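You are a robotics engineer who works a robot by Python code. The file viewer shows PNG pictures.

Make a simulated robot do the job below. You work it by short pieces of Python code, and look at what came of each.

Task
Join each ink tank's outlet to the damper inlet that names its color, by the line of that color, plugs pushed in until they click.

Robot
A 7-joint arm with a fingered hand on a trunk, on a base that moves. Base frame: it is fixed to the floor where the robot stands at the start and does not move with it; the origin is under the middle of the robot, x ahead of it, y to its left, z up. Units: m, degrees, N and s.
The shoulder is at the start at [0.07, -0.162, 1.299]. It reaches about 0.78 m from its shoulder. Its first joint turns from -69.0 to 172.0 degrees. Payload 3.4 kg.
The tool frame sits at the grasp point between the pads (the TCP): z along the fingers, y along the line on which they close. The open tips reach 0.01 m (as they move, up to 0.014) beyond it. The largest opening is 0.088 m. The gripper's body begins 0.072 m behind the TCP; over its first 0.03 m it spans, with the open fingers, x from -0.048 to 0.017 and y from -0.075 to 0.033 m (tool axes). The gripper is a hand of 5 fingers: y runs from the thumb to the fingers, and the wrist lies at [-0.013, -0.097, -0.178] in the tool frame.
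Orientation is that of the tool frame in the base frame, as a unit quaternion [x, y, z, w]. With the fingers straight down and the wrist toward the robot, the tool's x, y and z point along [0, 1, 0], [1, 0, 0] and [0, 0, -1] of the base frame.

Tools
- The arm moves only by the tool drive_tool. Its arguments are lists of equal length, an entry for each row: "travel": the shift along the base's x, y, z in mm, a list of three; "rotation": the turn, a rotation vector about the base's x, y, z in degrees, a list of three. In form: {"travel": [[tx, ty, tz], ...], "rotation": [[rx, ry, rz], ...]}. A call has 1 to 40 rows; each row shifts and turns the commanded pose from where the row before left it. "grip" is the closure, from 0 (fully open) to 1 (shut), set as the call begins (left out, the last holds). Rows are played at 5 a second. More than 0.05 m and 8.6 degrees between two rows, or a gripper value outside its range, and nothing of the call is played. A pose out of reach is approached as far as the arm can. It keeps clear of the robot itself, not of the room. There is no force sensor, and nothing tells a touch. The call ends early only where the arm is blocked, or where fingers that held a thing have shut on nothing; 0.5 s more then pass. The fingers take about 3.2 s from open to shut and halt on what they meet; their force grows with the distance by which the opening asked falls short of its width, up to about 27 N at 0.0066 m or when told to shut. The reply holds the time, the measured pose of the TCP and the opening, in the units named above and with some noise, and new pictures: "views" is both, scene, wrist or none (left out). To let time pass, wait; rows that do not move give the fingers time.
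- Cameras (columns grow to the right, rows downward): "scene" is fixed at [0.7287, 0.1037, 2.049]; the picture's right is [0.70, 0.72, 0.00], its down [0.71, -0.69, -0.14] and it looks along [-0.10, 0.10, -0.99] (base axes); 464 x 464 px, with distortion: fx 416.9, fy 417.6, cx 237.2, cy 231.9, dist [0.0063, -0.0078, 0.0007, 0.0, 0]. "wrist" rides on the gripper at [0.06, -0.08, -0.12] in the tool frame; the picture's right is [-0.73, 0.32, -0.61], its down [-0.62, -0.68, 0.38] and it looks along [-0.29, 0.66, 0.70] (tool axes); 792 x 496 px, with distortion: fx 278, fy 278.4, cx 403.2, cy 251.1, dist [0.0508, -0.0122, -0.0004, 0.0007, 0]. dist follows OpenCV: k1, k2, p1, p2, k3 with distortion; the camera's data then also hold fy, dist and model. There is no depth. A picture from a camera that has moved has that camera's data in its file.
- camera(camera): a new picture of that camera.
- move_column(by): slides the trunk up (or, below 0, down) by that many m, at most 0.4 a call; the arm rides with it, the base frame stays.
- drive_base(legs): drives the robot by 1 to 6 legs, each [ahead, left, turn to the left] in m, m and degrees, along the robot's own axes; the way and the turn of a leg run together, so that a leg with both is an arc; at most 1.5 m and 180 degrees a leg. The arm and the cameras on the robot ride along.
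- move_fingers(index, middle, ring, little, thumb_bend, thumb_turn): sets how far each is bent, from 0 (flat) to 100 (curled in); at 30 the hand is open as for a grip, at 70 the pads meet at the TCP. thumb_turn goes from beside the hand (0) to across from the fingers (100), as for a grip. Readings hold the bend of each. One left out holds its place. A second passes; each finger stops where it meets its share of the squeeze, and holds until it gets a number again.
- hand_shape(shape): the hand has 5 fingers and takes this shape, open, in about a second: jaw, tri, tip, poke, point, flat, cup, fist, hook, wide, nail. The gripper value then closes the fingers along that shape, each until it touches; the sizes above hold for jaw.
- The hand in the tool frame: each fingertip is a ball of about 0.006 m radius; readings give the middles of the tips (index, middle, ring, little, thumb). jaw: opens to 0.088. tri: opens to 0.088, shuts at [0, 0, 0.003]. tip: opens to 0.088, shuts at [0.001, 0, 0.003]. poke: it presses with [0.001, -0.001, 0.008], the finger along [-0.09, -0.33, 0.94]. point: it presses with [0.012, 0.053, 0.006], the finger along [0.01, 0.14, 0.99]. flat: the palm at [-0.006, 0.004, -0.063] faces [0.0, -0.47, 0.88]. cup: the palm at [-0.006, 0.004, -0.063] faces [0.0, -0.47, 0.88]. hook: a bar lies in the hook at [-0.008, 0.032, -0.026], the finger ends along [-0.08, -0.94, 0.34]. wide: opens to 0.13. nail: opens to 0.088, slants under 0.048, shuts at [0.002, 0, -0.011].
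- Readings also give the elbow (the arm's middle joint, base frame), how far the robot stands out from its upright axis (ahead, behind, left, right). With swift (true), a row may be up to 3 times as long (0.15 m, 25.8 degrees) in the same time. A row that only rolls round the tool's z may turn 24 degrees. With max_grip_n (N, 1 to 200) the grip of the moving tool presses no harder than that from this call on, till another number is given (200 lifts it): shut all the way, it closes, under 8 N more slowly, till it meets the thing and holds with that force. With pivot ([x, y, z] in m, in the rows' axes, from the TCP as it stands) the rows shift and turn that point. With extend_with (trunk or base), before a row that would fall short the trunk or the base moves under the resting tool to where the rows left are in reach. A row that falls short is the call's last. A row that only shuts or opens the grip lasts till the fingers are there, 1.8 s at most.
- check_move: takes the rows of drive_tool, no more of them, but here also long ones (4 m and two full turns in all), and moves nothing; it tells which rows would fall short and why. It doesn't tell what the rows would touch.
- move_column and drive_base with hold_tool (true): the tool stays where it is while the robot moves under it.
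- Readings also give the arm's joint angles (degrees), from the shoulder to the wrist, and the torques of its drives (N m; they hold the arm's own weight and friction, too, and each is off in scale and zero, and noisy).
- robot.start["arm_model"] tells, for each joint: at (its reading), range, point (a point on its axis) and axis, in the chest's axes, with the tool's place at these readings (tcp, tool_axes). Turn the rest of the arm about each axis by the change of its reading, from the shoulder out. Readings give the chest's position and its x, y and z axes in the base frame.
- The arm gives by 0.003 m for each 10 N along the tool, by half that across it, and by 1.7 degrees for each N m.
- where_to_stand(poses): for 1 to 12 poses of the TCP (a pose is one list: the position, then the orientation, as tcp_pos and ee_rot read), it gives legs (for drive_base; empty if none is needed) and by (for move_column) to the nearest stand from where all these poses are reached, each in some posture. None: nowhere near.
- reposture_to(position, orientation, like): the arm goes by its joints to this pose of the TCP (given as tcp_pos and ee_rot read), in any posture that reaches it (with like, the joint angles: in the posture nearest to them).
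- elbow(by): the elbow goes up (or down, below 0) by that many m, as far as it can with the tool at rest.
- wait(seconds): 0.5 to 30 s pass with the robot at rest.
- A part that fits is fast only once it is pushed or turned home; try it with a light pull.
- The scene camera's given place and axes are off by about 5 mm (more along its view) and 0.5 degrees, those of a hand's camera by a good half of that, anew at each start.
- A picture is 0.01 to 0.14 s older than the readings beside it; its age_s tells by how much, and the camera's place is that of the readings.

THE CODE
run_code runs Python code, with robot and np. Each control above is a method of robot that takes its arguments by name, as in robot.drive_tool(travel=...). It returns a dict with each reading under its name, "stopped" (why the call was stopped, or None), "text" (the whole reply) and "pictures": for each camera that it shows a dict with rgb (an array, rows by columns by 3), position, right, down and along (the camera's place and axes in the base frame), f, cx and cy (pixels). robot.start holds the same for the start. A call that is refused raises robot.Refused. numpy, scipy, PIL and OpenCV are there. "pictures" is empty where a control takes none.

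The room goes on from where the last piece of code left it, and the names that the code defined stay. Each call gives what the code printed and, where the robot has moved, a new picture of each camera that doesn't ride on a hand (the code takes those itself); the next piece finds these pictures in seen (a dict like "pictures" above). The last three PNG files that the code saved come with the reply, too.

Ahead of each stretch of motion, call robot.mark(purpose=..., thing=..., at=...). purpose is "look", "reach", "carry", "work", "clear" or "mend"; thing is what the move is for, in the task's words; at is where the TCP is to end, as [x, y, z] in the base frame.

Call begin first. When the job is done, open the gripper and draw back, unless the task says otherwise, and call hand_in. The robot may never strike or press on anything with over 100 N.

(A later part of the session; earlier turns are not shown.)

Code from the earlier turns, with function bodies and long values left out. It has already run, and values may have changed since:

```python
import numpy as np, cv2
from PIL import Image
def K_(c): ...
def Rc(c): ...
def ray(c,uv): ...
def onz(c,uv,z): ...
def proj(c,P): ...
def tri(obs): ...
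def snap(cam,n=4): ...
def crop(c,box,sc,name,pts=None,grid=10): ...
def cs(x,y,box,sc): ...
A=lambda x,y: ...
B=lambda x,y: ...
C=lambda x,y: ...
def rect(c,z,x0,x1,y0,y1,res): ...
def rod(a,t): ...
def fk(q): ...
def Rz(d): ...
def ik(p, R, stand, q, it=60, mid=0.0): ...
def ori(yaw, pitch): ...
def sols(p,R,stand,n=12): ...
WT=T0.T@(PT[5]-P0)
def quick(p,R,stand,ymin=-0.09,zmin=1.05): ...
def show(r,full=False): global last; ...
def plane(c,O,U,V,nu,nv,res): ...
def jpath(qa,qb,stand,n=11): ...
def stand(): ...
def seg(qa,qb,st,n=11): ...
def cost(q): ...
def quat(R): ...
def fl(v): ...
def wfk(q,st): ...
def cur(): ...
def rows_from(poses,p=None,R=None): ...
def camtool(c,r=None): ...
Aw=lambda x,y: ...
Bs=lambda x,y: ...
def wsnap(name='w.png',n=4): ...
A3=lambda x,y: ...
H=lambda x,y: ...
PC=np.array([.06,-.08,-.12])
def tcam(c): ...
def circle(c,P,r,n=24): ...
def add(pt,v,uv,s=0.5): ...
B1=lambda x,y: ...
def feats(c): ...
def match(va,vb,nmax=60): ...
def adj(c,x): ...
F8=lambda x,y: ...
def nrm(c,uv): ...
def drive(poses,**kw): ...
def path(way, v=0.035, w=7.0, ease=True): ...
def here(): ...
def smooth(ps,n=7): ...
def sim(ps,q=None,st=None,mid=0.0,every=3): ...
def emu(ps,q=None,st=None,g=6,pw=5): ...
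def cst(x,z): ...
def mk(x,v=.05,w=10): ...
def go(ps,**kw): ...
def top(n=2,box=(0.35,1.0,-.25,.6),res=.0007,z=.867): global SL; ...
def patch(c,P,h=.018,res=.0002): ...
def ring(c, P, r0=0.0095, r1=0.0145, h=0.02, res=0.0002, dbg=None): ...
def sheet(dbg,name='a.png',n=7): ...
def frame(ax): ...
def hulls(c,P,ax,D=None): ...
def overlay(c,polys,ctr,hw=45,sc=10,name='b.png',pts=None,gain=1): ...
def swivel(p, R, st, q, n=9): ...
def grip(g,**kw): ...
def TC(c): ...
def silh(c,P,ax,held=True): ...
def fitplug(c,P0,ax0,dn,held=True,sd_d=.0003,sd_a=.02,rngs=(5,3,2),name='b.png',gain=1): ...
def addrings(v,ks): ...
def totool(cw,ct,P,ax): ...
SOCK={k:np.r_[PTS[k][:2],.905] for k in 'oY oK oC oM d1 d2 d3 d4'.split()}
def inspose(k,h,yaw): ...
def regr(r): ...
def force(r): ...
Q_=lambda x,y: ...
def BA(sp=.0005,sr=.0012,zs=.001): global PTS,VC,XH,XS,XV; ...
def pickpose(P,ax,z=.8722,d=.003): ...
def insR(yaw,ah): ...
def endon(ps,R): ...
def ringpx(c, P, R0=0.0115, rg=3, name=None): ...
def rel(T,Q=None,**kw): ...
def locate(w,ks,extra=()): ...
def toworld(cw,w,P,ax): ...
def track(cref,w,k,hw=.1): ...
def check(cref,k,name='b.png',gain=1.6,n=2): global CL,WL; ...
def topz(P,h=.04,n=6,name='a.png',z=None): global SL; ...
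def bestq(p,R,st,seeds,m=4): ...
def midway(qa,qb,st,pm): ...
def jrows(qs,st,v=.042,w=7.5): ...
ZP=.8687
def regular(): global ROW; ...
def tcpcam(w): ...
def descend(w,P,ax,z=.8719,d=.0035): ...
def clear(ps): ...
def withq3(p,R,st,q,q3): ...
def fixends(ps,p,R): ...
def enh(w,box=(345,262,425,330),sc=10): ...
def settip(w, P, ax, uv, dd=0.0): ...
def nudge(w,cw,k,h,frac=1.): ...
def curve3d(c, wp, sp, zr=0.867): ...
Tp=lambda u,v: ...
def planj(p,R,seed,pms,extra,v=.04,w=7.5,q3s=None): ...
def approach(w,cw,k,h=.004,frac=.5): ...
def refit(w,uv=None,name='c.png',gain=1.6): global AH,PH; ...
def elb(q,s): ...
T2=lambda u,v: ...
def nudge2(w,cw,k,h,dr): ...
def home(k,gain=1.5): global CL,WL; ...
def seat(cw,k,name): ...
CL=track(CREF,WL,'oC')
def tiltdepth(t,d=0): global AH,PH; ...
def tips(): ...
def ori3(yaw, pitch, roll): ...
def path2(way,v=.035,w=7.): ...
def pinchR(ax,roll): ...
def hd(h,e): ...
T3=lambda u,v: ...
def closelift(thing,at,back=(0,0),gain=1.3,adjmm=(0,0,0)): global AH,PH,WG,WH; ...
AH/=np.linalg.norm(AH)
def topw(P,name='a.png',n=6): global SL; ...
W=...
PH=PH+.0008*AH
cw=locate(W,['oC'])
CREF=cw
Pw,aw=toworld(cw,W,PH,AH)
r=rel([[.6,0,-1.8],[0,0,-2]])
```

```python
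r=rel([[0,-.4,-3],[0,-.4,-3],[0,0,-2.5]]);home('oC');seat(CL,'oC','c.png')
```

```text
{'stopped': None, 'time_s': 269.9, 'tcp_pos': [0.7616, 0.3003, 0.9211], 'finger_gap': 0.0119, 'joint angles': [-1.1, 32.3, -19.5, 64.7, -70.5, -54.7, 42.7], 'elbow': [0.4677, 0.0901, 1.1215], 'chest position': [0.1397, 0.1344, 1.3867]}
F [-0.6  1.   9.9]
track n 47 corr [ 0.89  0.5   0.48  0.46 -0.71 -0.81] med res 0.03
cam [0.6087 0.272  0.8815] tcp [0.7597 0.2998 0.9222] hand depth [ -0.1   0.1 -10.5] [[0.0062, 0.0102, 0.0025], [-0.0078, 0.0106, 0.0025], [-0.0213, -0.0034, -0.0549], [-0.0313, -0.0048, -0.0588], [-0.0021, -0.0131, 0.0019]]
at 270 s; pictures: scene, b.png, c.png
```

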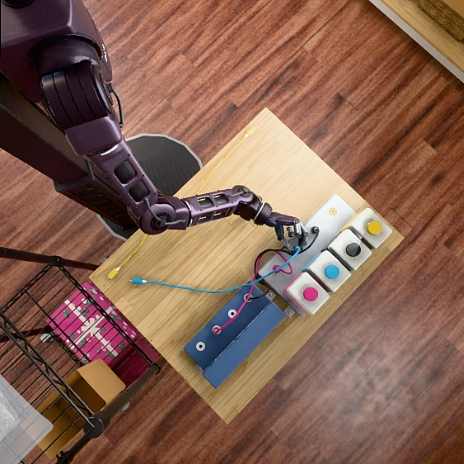

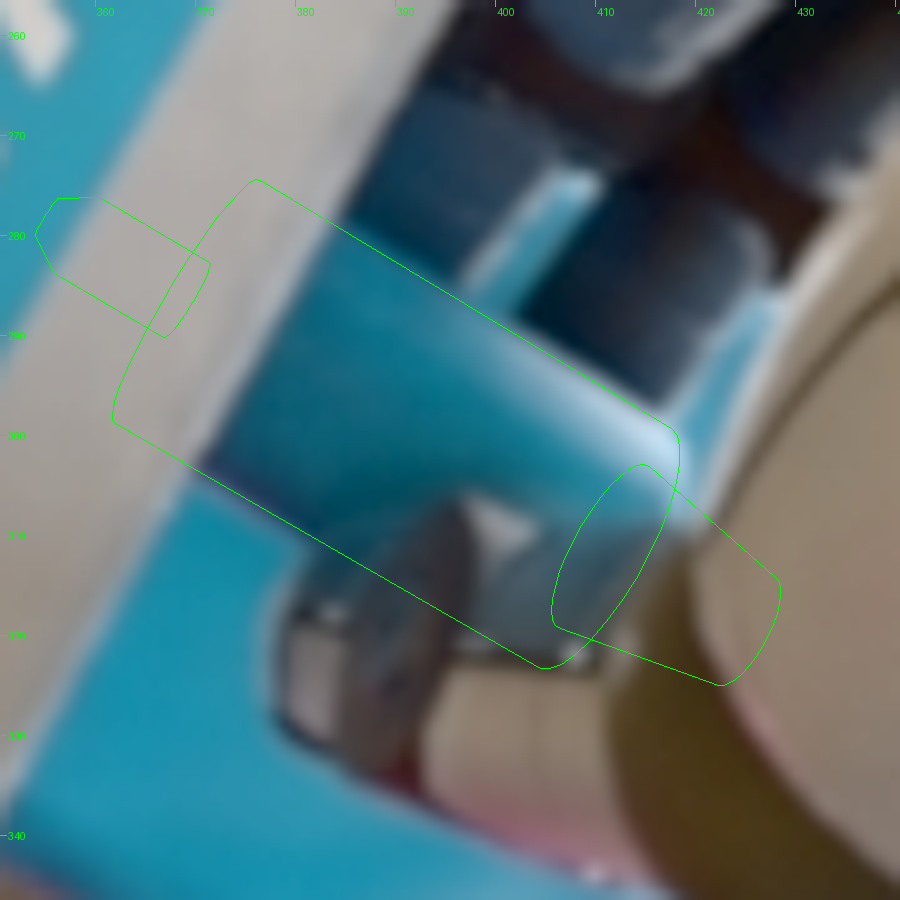

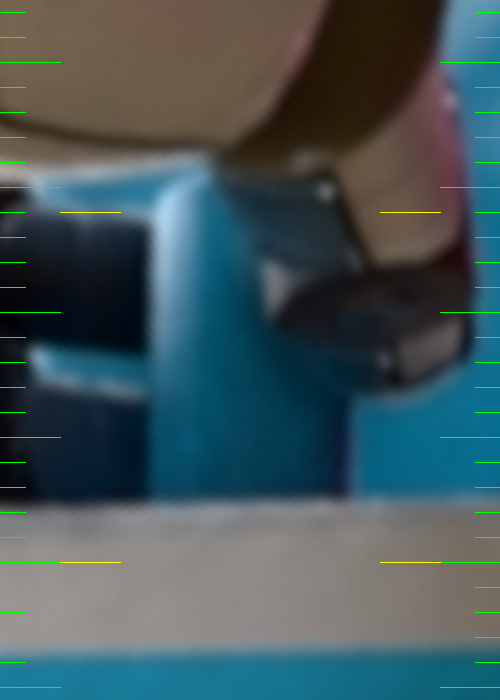

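```python
a0=np.array(seat(CL,'oC',None))
r=rel([[0,0,-2],[0,0,-2]]);home('oC');a1=np.array(seat(CL,'oC',None))
r=rel([[0,0,4.5],[0,0,3.5],[0,0,2]]);home('oC');a2=np.array(seat(CL,'oC',None))
Image.fromarray(np.hstack([a0,a1,a2])).save('c.png')
```

```text
{'stopped': None, 'time_s': 270.7, 'tcp_pos': [0.7594, 0.2995, 0.9184], 'finger_gap': 0.0127, 'joint angles': [-0.5, 31.9, -19.9, 63.2, -71.3, -54.6, 43.9], 'elbow': [0.4689, 0.093, 1.1212], 'chest position': [0.14, 0.134, 1.3866]}
F [-3.2  1.5 15.4]
track n 49 corr [-0.94 -0.5  -1.06  0.86  0.57 -1.68] med res 0.04
cam [0.6083 0.2726 0.8779] tcp [0.7592 0.3    0.919 ] hand depth [ -0.4   0.3 -13.8] [[0.0062, 0.0102, 0.0025], [-0.0075, 0.0101, 0.0022], [-0.0213, -0.0034, -0.0549], [-0.0313, -0.0048, -0.0588], [-0.0029, -0.0136, 0.0023]]
{'stopped': None, 'time_s': 271.7, 'tcp_pos': [0.7605, 0.2992, 0.924], 'finger_gap': 0.0128, 'joint angles': [-2.0, 32.7, -18.9, 66.7, -69.1, -54.7, 41.0], 'elbow': [0.4692, 0.0835, 1.1239], 'chest position': [0.1425, 0.1346, 1.3865]}
F [-2.5  0.4 -3.1]
track n 47 corr [ 0.2  -0.26 -2.08 -1.08 -0.68 -0.59] med res 0.04
cam [0.6082 0.2714 0.8834] tcp [0.7596 0.2992 0.9227] hand depth [ -0.4  -0.6 -10. ] [[0.0062, 0.0102, 0.0025], [-0.0075, 0.0095, 0.0026], [-0.0213, -0.0034, -0.0549], [-0.0313, -0.0048, -0.0588], [0.0027, -0.013, 0.0025]]
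at 272 s; pictures: scene, b.png, c.png
```

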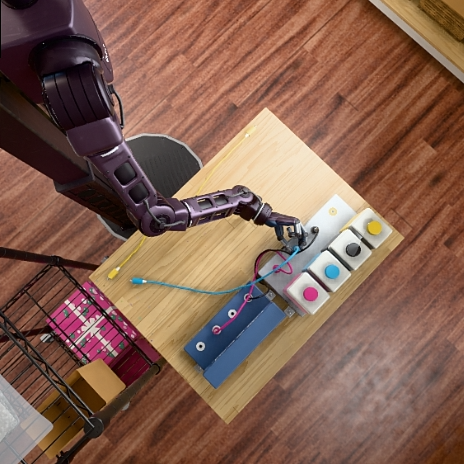

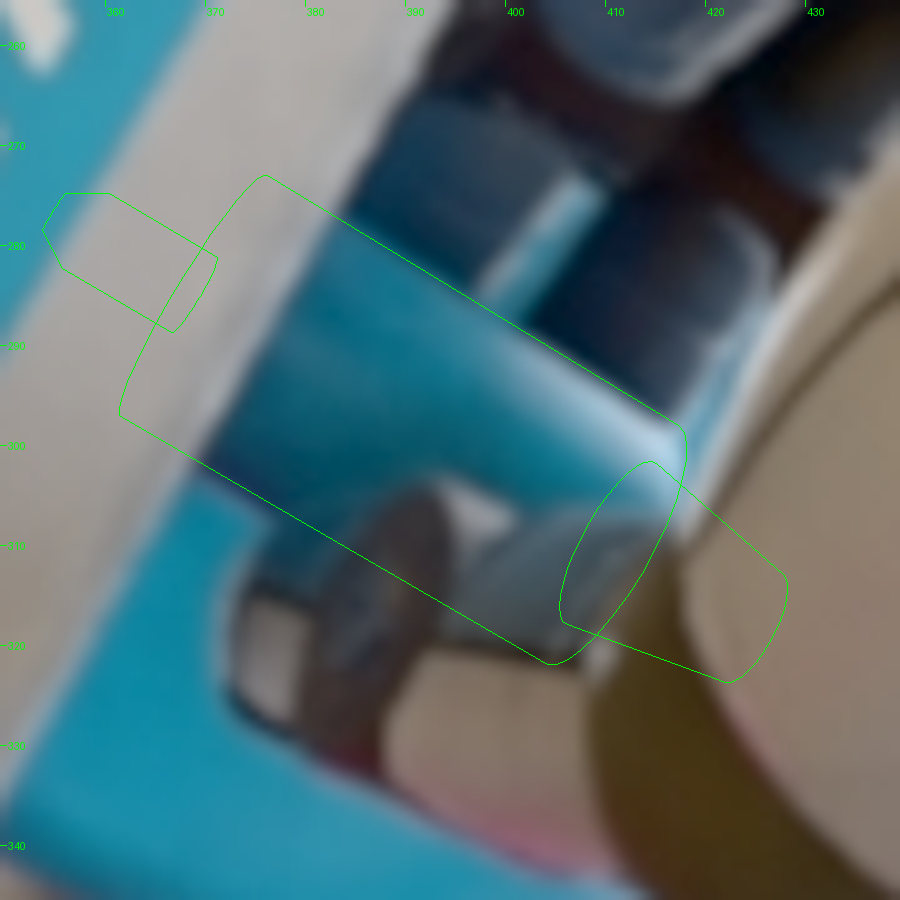

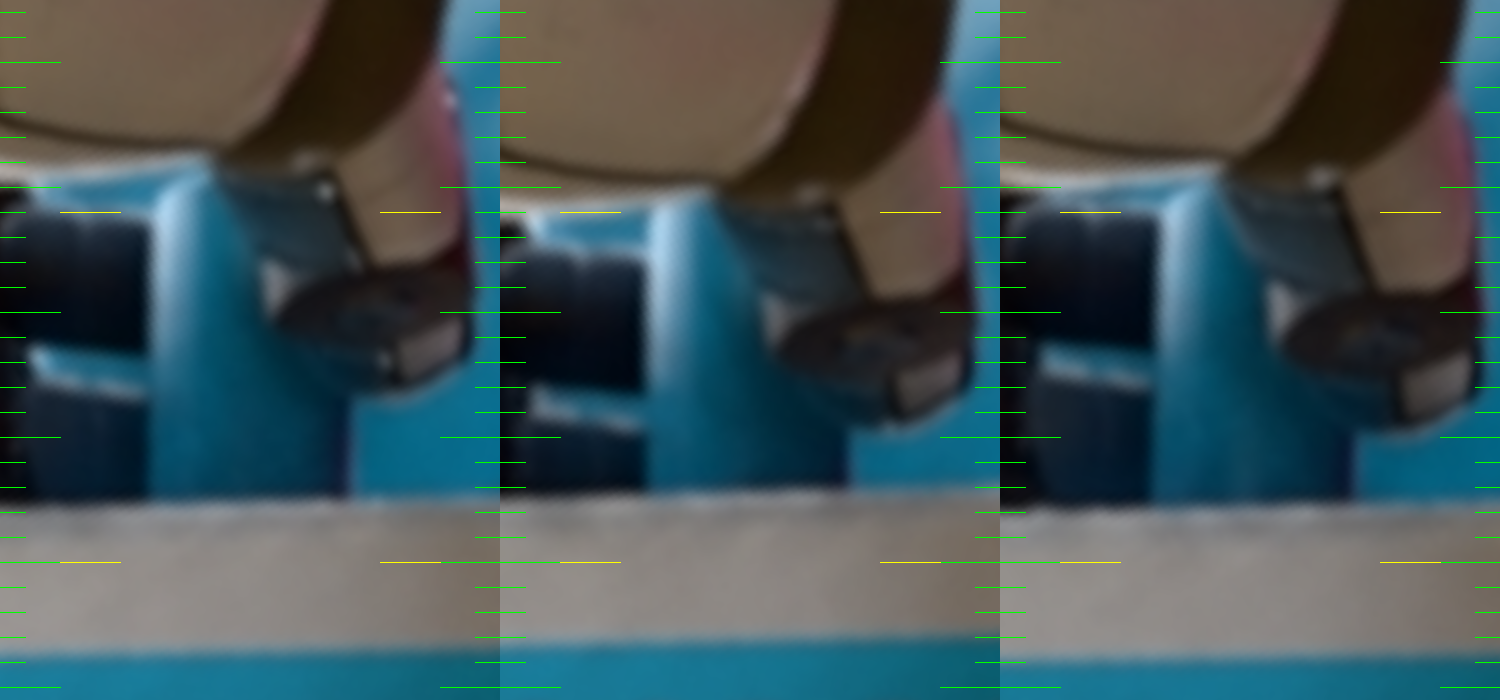

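```python
r=rel([[0,0,2.5]]);home('oC');Image.fromarray(np.hstack([a1,a2,np.array(seat(CL,'oC',None))])).save('c.png')
```

```text
{'stopped': None, 'time_s': 272.4, 'tcp_pos': [0.7613, 0.2986, 0.925], 'finger_gap': 0.0129, 'joint angles': [-2.4, 32.9, -18.7, 67.6, -68.7, -54.8, 40.4], 'elbow': [0.4686, 0.0841, 1.1201], 'chest position': [0.1434, 0.1349, 1.3873]}
F [-3.8 -0.4 -5.7]
track n 49 corr [-1.46 -0.25 -2.45 -1.42 -0.15 -1.09] med res 0.05
cam [0.6088 0.2708 0.8862] tcp [0.7602 0.2986 0.9253] hand depth [ 0.2 -1.2 -7.4] [[0.0062, 0.0102, 0.0025], [-0.0082, 0.0088, 0.0022], [-0.0213, -0.0034, -0.0549], [-0.0313, -0.0048, -0.0588], [0.0037, -0.013, 0.0017]]
at 272 s; pictures: scene, b.png, c.png
```

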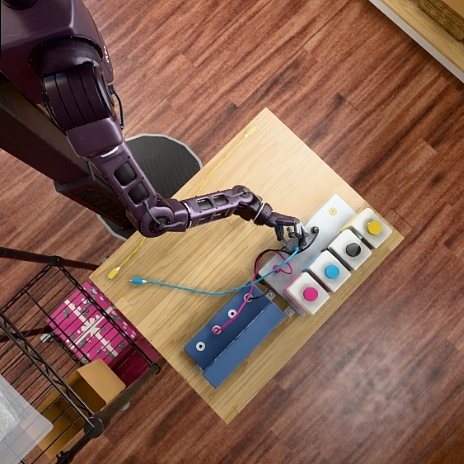

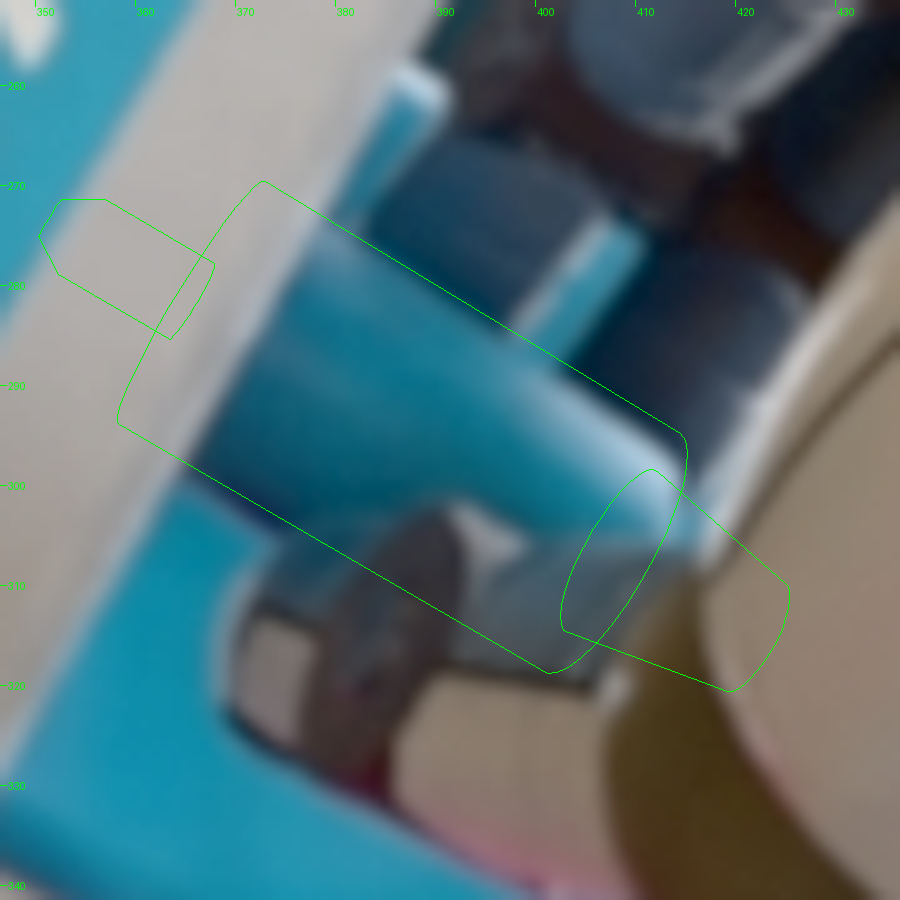

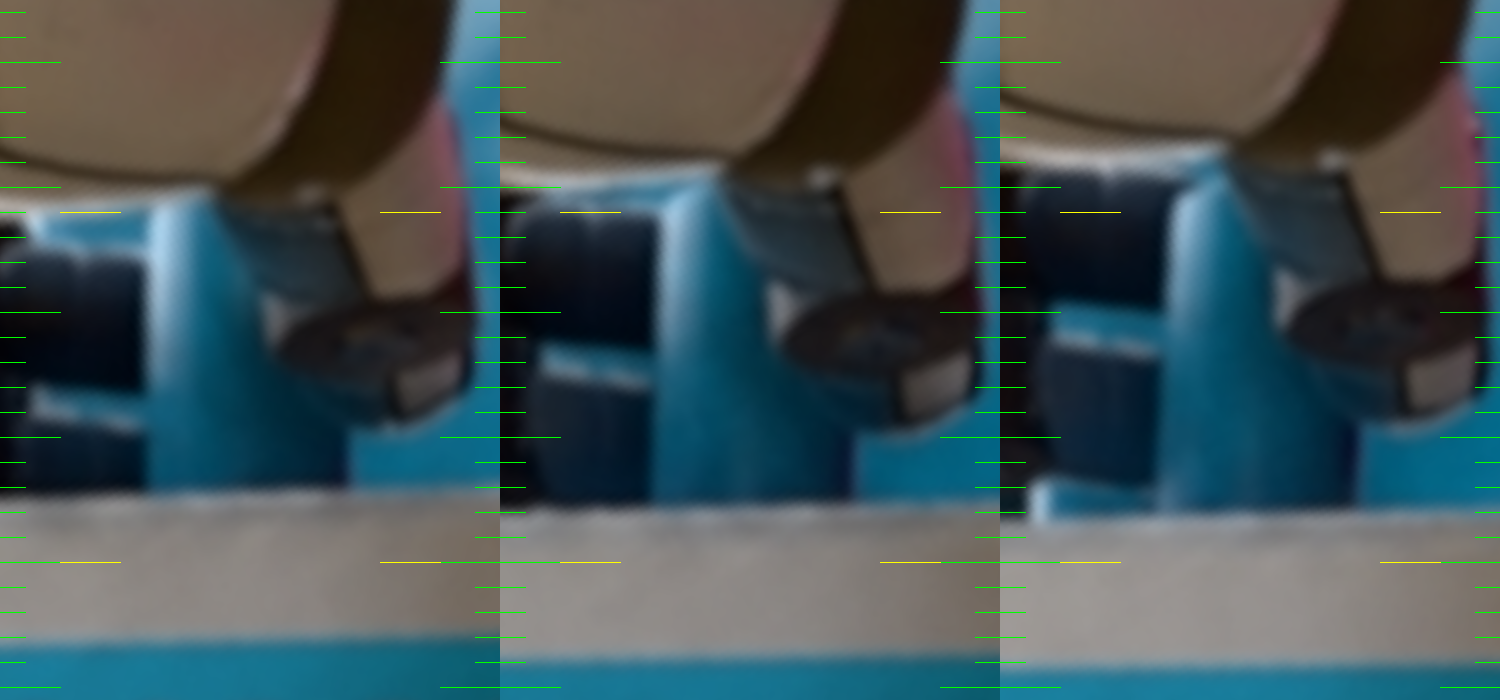

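```python
robot.mark(purpose='clear',thing='cyan line plug at the tank outlet',at=[.685,.31,.955])
r=grip(.70)
h=here();print(h);b=-(Rz(h[3]-90)@[1,0,0])
ps=path([h,(h[0]+.022*b[0],h[1]+.022*b[1],h[2]+.010,h[3]+1,h[4]+2),(.685,.312,.955,h[3]+12,-70)],v=.025)
r=go(ps);w=wsnap();top();cw=track(CREF,w,'oC');Image.fromarray(np.hstack([np.array(seat(cw,k,None)) for k in ('oK','oC','oM')])).save('c.png')
```

```text
{'stopped': None, 'time_s': 273.8, 'tcp_pos': [0.7612, 0.3001, 0.9259], 'finger_gap': 0.0273, 'joint angles': [-2.2, 32.9, -18.7, 67.5, -68.8, -54.8, 40.5], 'elbow': [0.4687, 0.0821, 1.1212], 'chest position': [0.1429, 0.1352, 1.3872]}
[[0.0066, 0.0192, 0.0034], [-0.0068, 0.0187, 0.0033], [-0.0209, -0.0066, -0.0467], [-0.0315, -0.0057, -0.0526], [0.0014, -0.0199, 0.0023]] [4.58, 6.92, 3.27, 3.33, -0.54, -0.31, -0.03]
(np.float64(0.7612), np.float64(0.3001), np.float64(0.9259), np.float64(68.0046131054148), np.float64(-80.01425884103448))
{'stopped': None, 'time_s': 275.5, 'tcp_pos': [0.6844, 0.3133, 0.9551], 'finger_gap': 0.0273, 'joint angles': [-17.0, 39.4, -17.6, 97.0, -54.4, -53.5, 27.4], 'elbow': [0.4713, 0.0146, 1.1465], 'chest position': [0.1428, 0.1349, 1.3873]}
track n 50 corr [ 0.85  0.51 -2.13  0.05 -1.12 -1.1 ] med res 0.08
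at 276 s; pictures: scene, w.png, a.png, c.png
```

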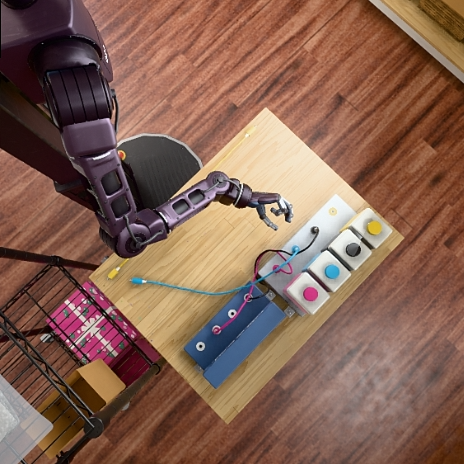

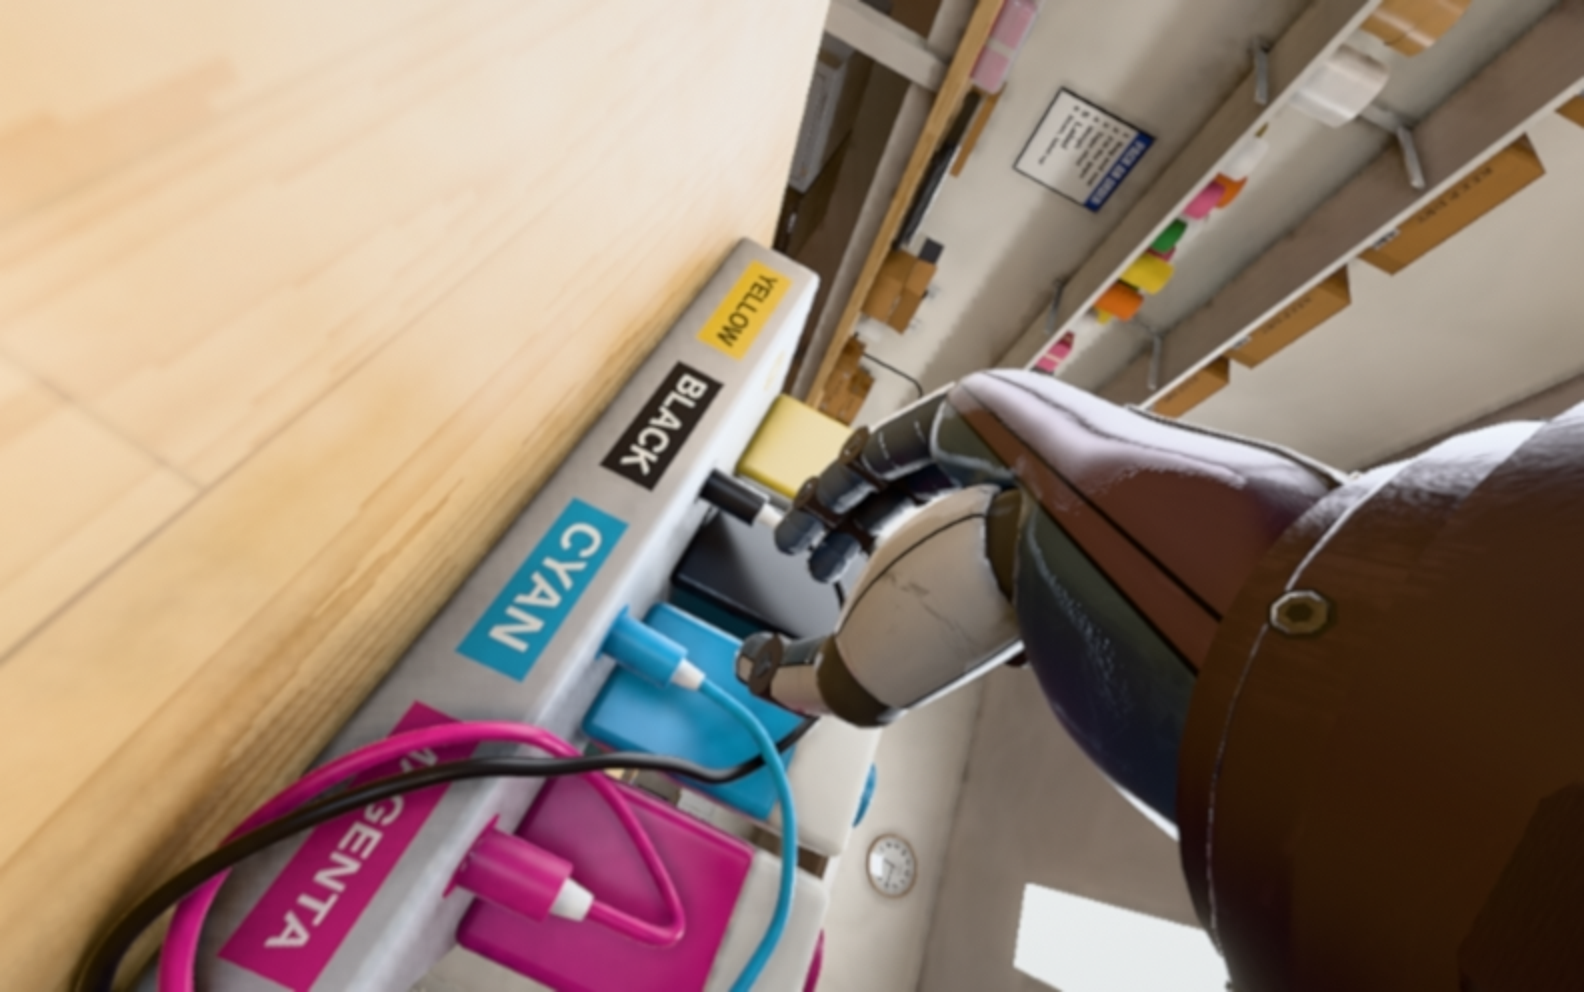

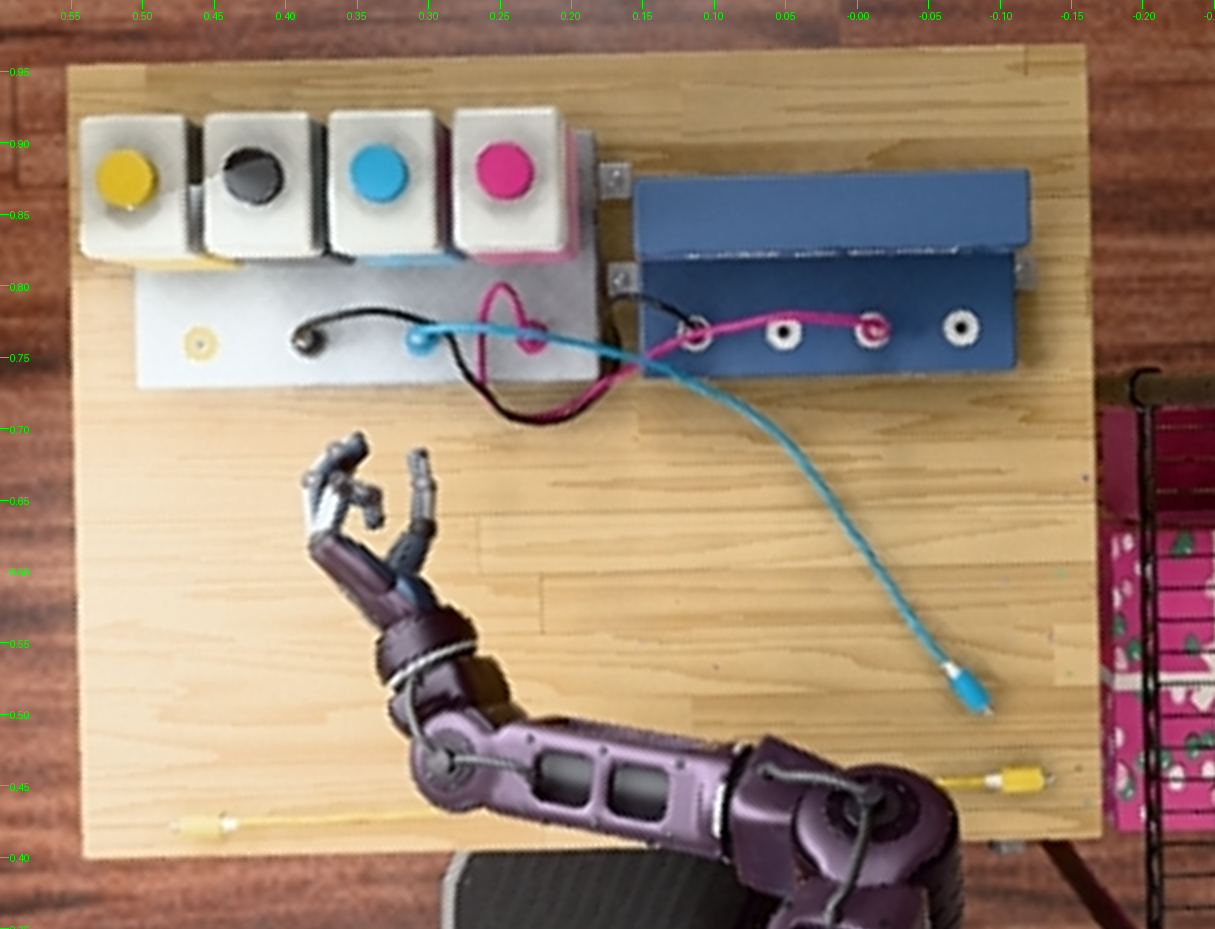

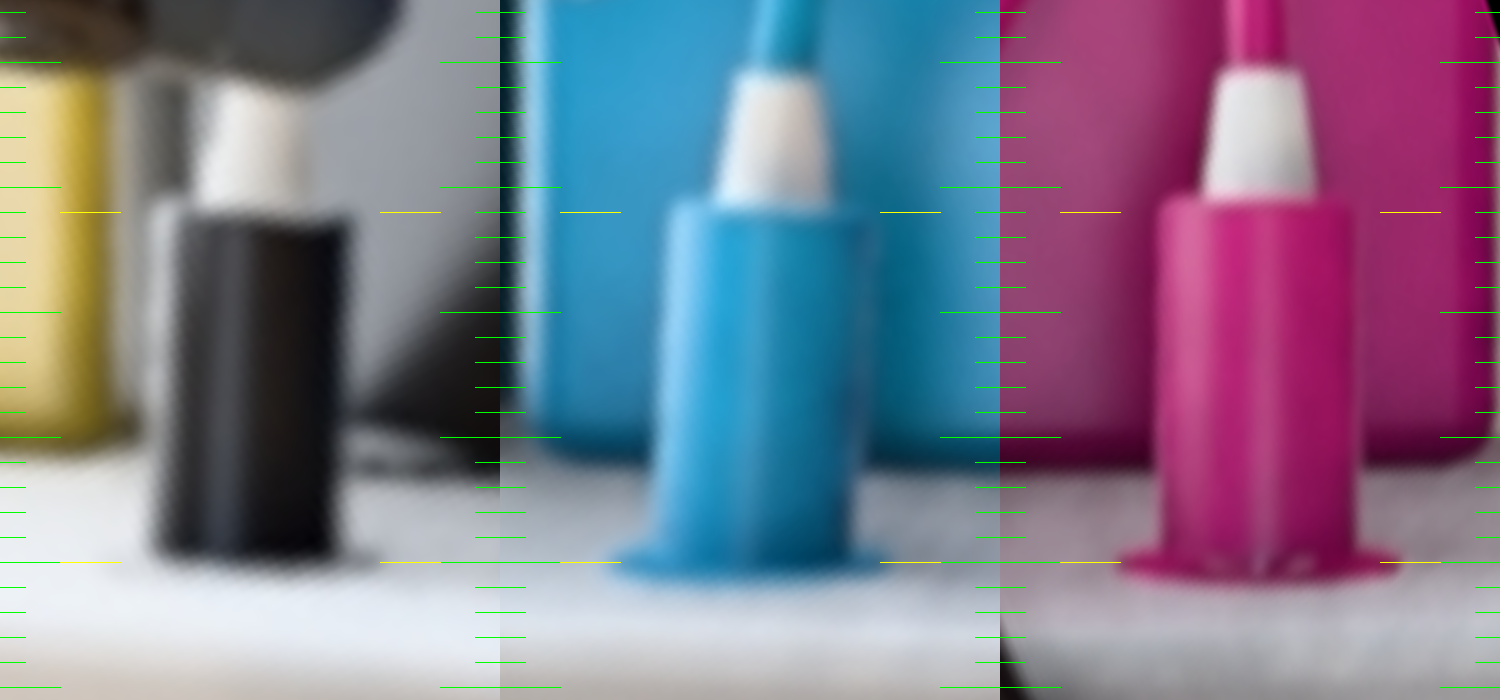

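```python
st=stand();qn=np.array(last['joint angles'])
PY2=np.array([.4547,-.1138,ZP]);aY2=hd(-88,0);g=pickpose(PY2,aY2,z=.90,d=.004);p,R=np.array(g[:3]),ori(*g[3:]);print(g)
ex=[(np.array([g[0],g[1],.871]),R)];h=here()
for way in ([(.61,.22,.955,105,-50),(.50,.02,.935,160,-8)],[(.63,.2,.955,100,-50),(.52,.02,.935,150,-12)]):
    ps=path([h]+way+[g],v=.042,w=7.5);t=robot.check_move(**rows_from(ps+ex))['text'].split('\n')[0];print(len(ps),clear(ps),t)
ps2=planj(p,R,[-9,78,-95,86,-26,24,1],[(.57,.11,.95),(.56,.12,.93)],ex,.042,7.5,[-75,-90])
if ps2:
    for x,Q in ps2[::2]: print(x.round(3),(x+Q@PC).round(3),(x+Q@WT).round(3))
swivel(p,R,st,withq3(p,R,st,[-9,78,-95,86,-26,24,1],-120))
qg=withq3(p,R,st,[-9,78,-95,86,-26,24,1],-80);jpath(qn,qg,st,9)
```

```text
(np.float64(0.45356101118617087), np.float64(-0.10983733618862612), 0.9, np.float64(182.0), 10)
20 [0.162 0.044] would fall short: row 17, 18, 19 (row 17: joint 1, 6 at its end (1 is at the shoulder); short by 0.019 m and 4.0 degrees; another posture of the arm reaches the last pose; with extend_with the robot looks for a place from which the rows are in reach)
20 [0.144 0.044] would fall short: row 17, 18, 19 (row 17: joint 1, 6 at its end (1 is at the shoulder); short by 0.025 m and 6.0 degrees; another posture of the arm reaches the last pose; with extend_with the robot looks for a place from which the rows are in reach)
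[-28.  83. -75.  93. -33.  23.   6.] [-27. 100. -56. 114. -43.  -1.  17.] 23 [0.154 0.044] box [ 0.454 -0.11   0.9  ] [0.685 0.333 0.974] camz 0.942 every row is in reach
[0.685 0.317 0.958] [0.542 0.254 0.942] [0.51  0.243 1.03 ]
[0.681 0.329 0.969] [0.554 0.239 0.955] [0.521 0.228 1.043]
[0.669 0.333 0.974] [0.566 0.216 0.971] [0.534 0.208 1.06 ]
[0.653 0.323 0.971] [0.577 0.188 0.987] [0.547 0.186 1.077]
[0.636 0.298 0.964] [0.587 0.155 1.005] [0.559 0.164 1.095]
[0.62  0.257 0.956] [0.597 0.119 1.027] [0.57  0.14  1.115]
[0.605 0.201 0.952] [0.605 0.079 1.05 ] [0.58  0.115 1.134]
[0.582 0.132 0.951] [0.604 0.035 1.071] [0.583 0.086 1.148]
[0.542 0.061 0.945] [ 0.586 -0.012  1.076] [0.576 0.051 1.145]
[ 0.513 -0.016  0.943] [ 0.575 -0.066  1.078] [0.575 0.008 1.135]
[ 0.48  -0.088  0.923] [ 0.556 -0.124  1.054] [ 0.565 -0.042  1.101]
[ 0.454 -0.11   0.9  ] [ 0.535 -0.145  1.029] [ 0.549 -0.063  1.073]
    [  28.   81. -140.   93.   -3.   20.  -18.] 0.0 [0.6  0.02 1.32]
    [  12.   83. -120.   93.  -16.   21.   -8.] 0.0 [0.59 0.01 1.32]
    [  -6.   83. -100.   93.  -24.   22.   -1.] 0.0 [ 0.59 -0.    1.33]
    [-24.  83. -80.  93. -31.  23.   4.] 0.0 [ 0.59 -0.01  1.33]
    [-41.  83. -60.  93. -38.  24.  10.] 0.0 [ 0.58 -0.02  1.33]
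    [-58.  81. -40.  93. -47.  27.  16.] 0.0 [ 0.57 -0.03  1.33]
    [-72.  76. -20.  93. -59.  32.  24.] 0.0 [ 0.56 -0.06  1.34]
    [-78.  63.   0.  93. -78.  46.  33.] 0.0 [ 0.52 -0.1   1.33]
    [ -72.   42.   20.   93. -100.   71.   33.] 0.0 [ 0.43 -0.14  1.29]
    [ -58.   21.   40.   93. -122.   98.   24.] 0.0 [ 0.34 -0.13  1.22]
0.0 [0.69 0.31 0.96] E [0.47 0.01 1.15] W [0.51 0.24 1.03] z [ 0.9 -0.2 -0.3]
0.1 [0.65 0.32 0.92] E [0.49 0.   1.16] W [0.5  0.22 1.02] z [ 0.9  0.  -0.4]
0.2 [0.61 0.31 0.88] E [ 0.51 -0.    1.18] W [0.5  0.19 1.01] z [ 0.9  0.2 -0.5]
0.4 [0.57 0.27 0.85] E [ 0.52 -0.01  1.2 ] W [0.5  0.16 1.  ] z [ 0.7  0.3 -0.6]
0.5 [0.53 0.21 0.82] E [ 0.54 -0.01  1.22] W [0.5  0.12 1.  ] z [ 0.6  0.3 -0.7]
0.6 [0.5  0.14 0.81] E [ 0.55 -0.01  1.25] W [0.51 0.07 1.01] z [ 0.5  0.3 -0.9]
0.8 [0.48 0.05 0.82] E [ 0.57 -0.02  1.27] W [0.52 0.03 1.02] z [ 0.3  0.1 -0.9]
0.9 [ 0.46 -0.03  0.85] E [ 0.58 -0.01  1.3 ] W [ 0.53 -0.02  1.04] z [ 0.1 -0.  -1. ]
1.0 [ 0.45 -0.11  0.9 ] E [ 0.59 -0.01  1.33] W [ 0.55 -0.06  1.07] z [ 0.  -0.2 -1. ]
at 276 s; pictures: scene
```

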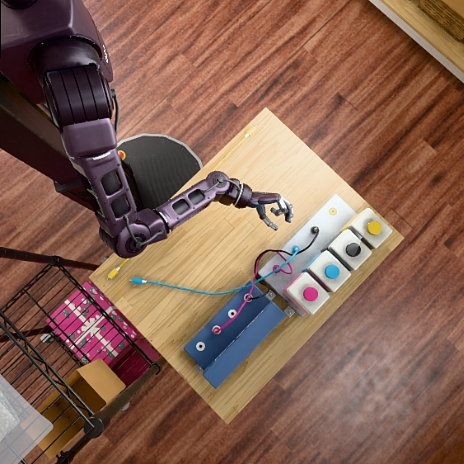

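```python
robot.mark(purpose='reach',thing='right plug of the yellow line',at=fl([g[0],g[1],.871]))
r=go(ps2,grip=.62)
w=wsnap();P2,a2=fitplug(adj(w,XH),PY2,aY2,(0,0,-1))
```

```text
{'stopped': None, 'time_s': 280.8, 'tcp_pos': [0.4528, -0.1118, 0.9026], 'finger_gap': 0.0339, 'joint angles': [-9.3, 83.9, -96.5, 93.2, -25.8, 21.7, 0.5], 'elbow': [0.5886, -0.0019, 1.3252], 'chest position': [0.1438, 0.1336, 1.3871]}
plug [ 0.4541 -0.1127  0.8687] axis [ 0.0434 -0.999  -0.0049] tip [ 0.4551 -0.1357  0.8686] bias [0.65 0.29] cost 6.8
at 281 s; pictures: scene, w.png, b.png
```

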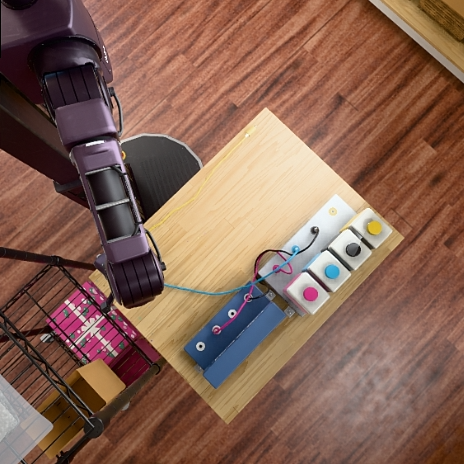

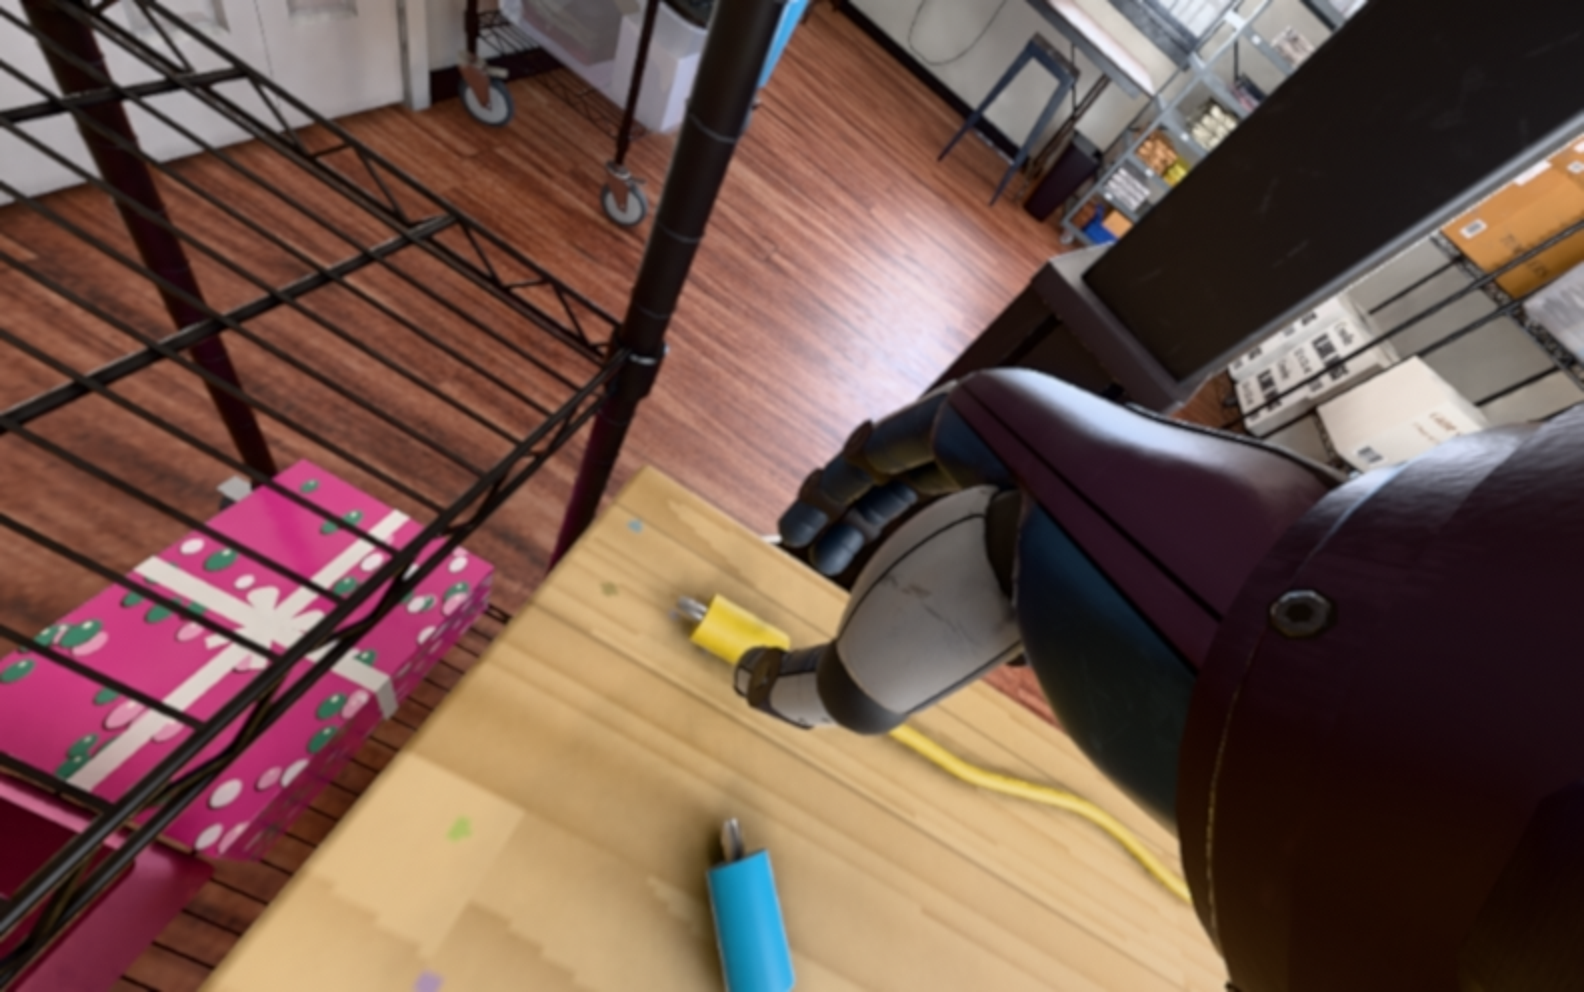

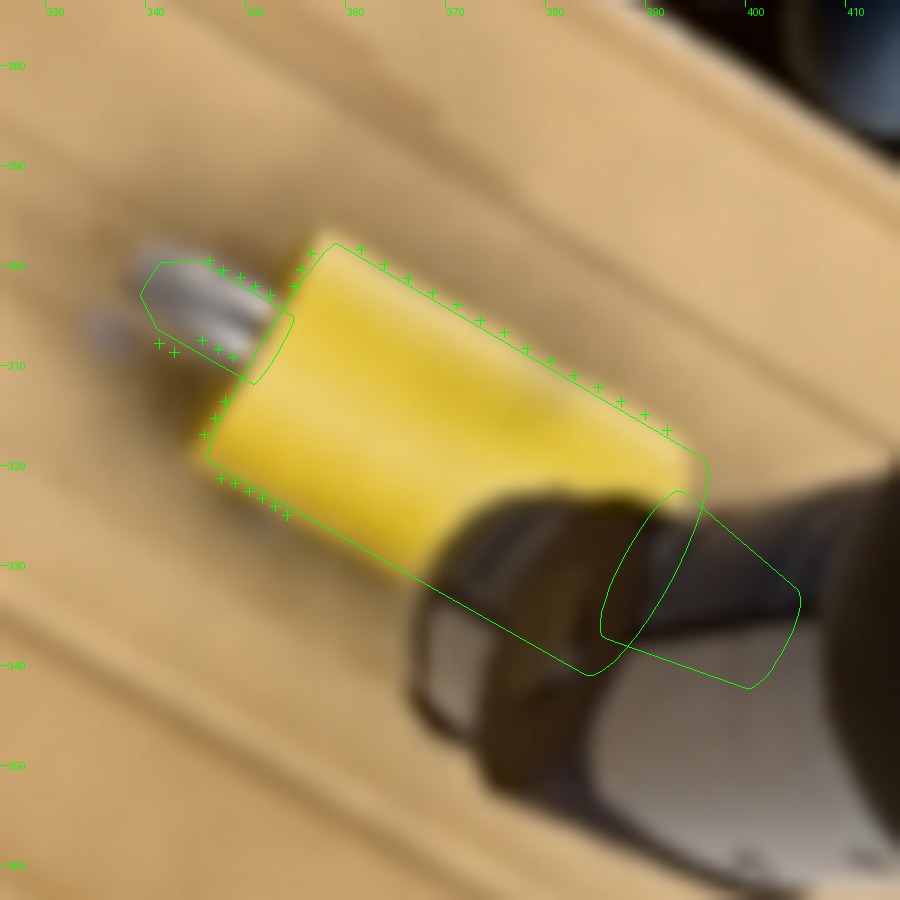

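```python
print(force(last)[1]);r=descend(w,P2,a2,z=.8713,d=.004);w2=wsnap(None,n=2);print(tcpcam(w2));P_,a_=fitplug(adj(w2,XH),P2,a2,(0,0,-1));print(np.array(pickpose(P_,a_,.8712,.004)))
```

```text
[-0.5903 -0.8558 -0.2474]
[  0.8278   3.1883 -31.0485] [ 0.3591 -0.0112  0.7287]
{'stopped': None, 'time_s': 281.8, 'tcp_pos': [0.4537, -0.108, 0.8699], 'finger_gap': 0.0337, 'joint angles': [-8.3, 78.4, -95.9, 86.1, -26.8, 24.2, 1.4], 'elbow': [0.5775, -0.0033, 1.2985], 'chest position': [0.1435, 0.1337, 1.3871]}
F [-0.6 -0.7  2.6]
[ 0.4537 -0.108   0.8707]
plug [ 0.4556 -0.1134  0.8687] axis [ 0.0222 -0.9997 -0.0114] tip [ 0.4561 -0.1364  0.8685] bias [ 0.45 -0.18] cost 12.6
[  0.4545  -0.1094   0.8712 181.2711  10.    ]
at 282 s; pictures: scene, b.png
```

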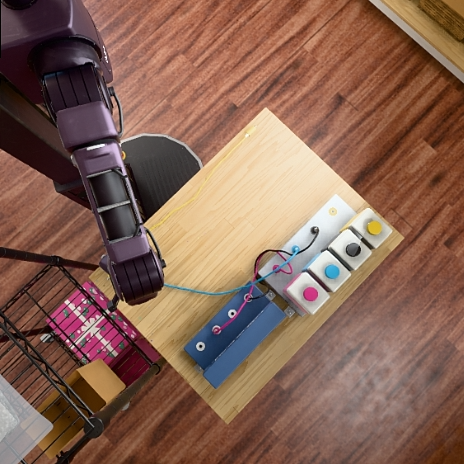

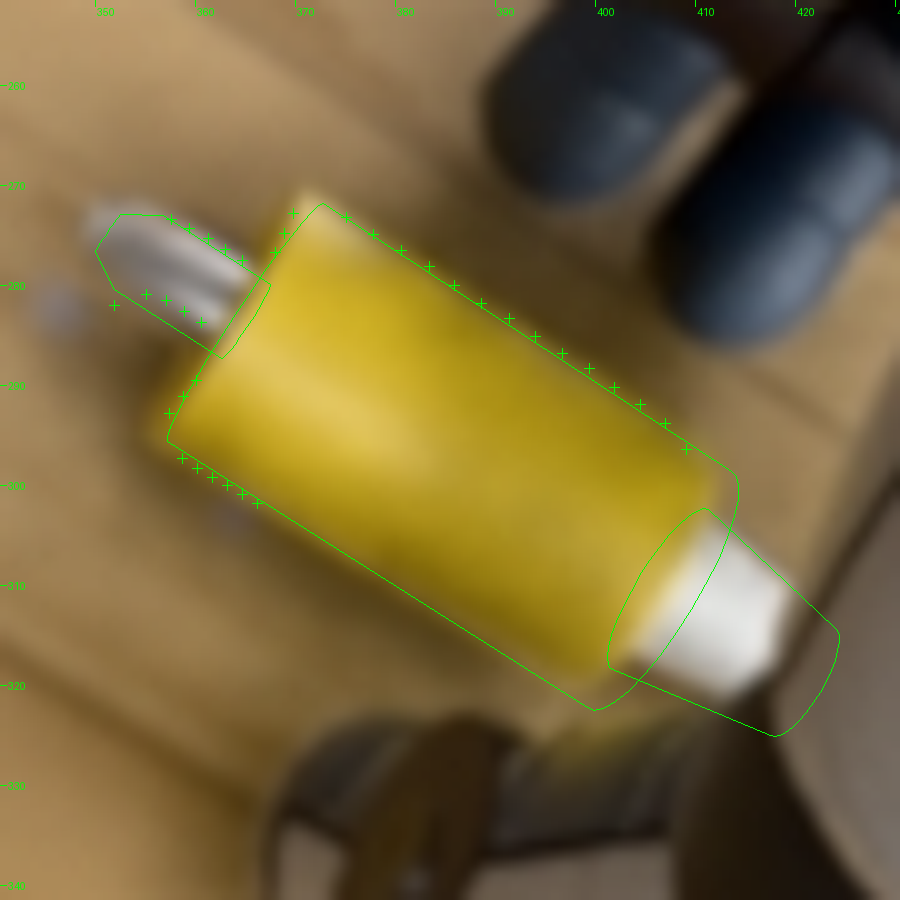

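```python
closelift('yellow line plug to the YELLOW damper inlet',SOCK['d2']+[0,0,.028],(10,3),adjmm=(.5,-1.6,.2),gain=1.6)
```

```text
{'stopped': None, 'time_s': 282.7, 'tcp_pos': [0.4539, -0.1098, 0.87], 'finger_gap': 0.0204, 'joint angles': [-8.8, 78.4, -95.6, 85.7, -26.2, 24.4, 0.6], 'elbow': [0.5815, -0.0029, 1.3004], 'chest position': [0.1435, 0.1338, 1.3871]}
F [-0.8 -0.6  2.3]
{'stopped': None, 'time_s': 283.6, 'tcp_pos': [0.4541, -0.1101, 0.8701], 'finger_gap': 0.0137, 'joint angles': [-8.8, 78.4, -95.6, 85.7, -26.2, 24.4, 0.6], 'elbow': [0.5815, -0.0029, 1.3004], 'chest position': [0.1435, 0.1335, 1.3871]}
[[0.007, 0.009, 0.0031], [-0.0069, 0.0087, 0.0041], [-0.0215, -0.0058, -0.0483], [-0.0298, -0.007, -0.0524], [-0.0006, -0.0153, 0.0018]] [-1.16, 10.83, -0.47, 0.4, -0.08, 0.23, -0.06]
[[0.007, 0.009, 0.0031], [-0.0069, 0.0087, 0.0041], [-0.0215, -0.0058, -0.0483], [-0.0298, -0.007, -0.0524], [-0.0006, -0.0153, 0.0018]]
z 0.8707852942678138 0.8701 [ 0.4539 -0.1095  0.8716]
plug [ 0.0031 -0.0035  0.0026] axis [0.9817 0.0596 0.1809] tip [ 0.0257 -0.0021  0.0068] bias [ 0.85 -0.04] cost 13.0
{'stopped': None, 'time_s': 284.8, 'tcp_pos': [0.4652, -0.1068, 0.9005], 'finger_gap': 0.0105, 'joint angles': [-8.3, 84.1, -95.7, 91.4, -27.6, 24.5, 1.7], 'elbow': [0.591, 0.0, 1.3257], 'chest position': [0.1439, 0.1337, 1.3871]}
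F [-0.5 -1.3 -0.2]
plug [ 0.0038 -0.0035  0.0027] axis [ 0.9838 -0.0382  0.1751] tip [ 0.0264 -0.0044  0.0068] bias [0.5  0.29] cost 13.7
[[0.0078, 0.0087, 0.0035], [-0.0069, 0.0087, 0.0041], [-0.0211, -0.0052, -0.0533], [-0.0309, -0.0056, -0.0591], [-0.0006, -0.0153, 0.0018]]
at 285 s; pictures: scene, c.png, b.png
```

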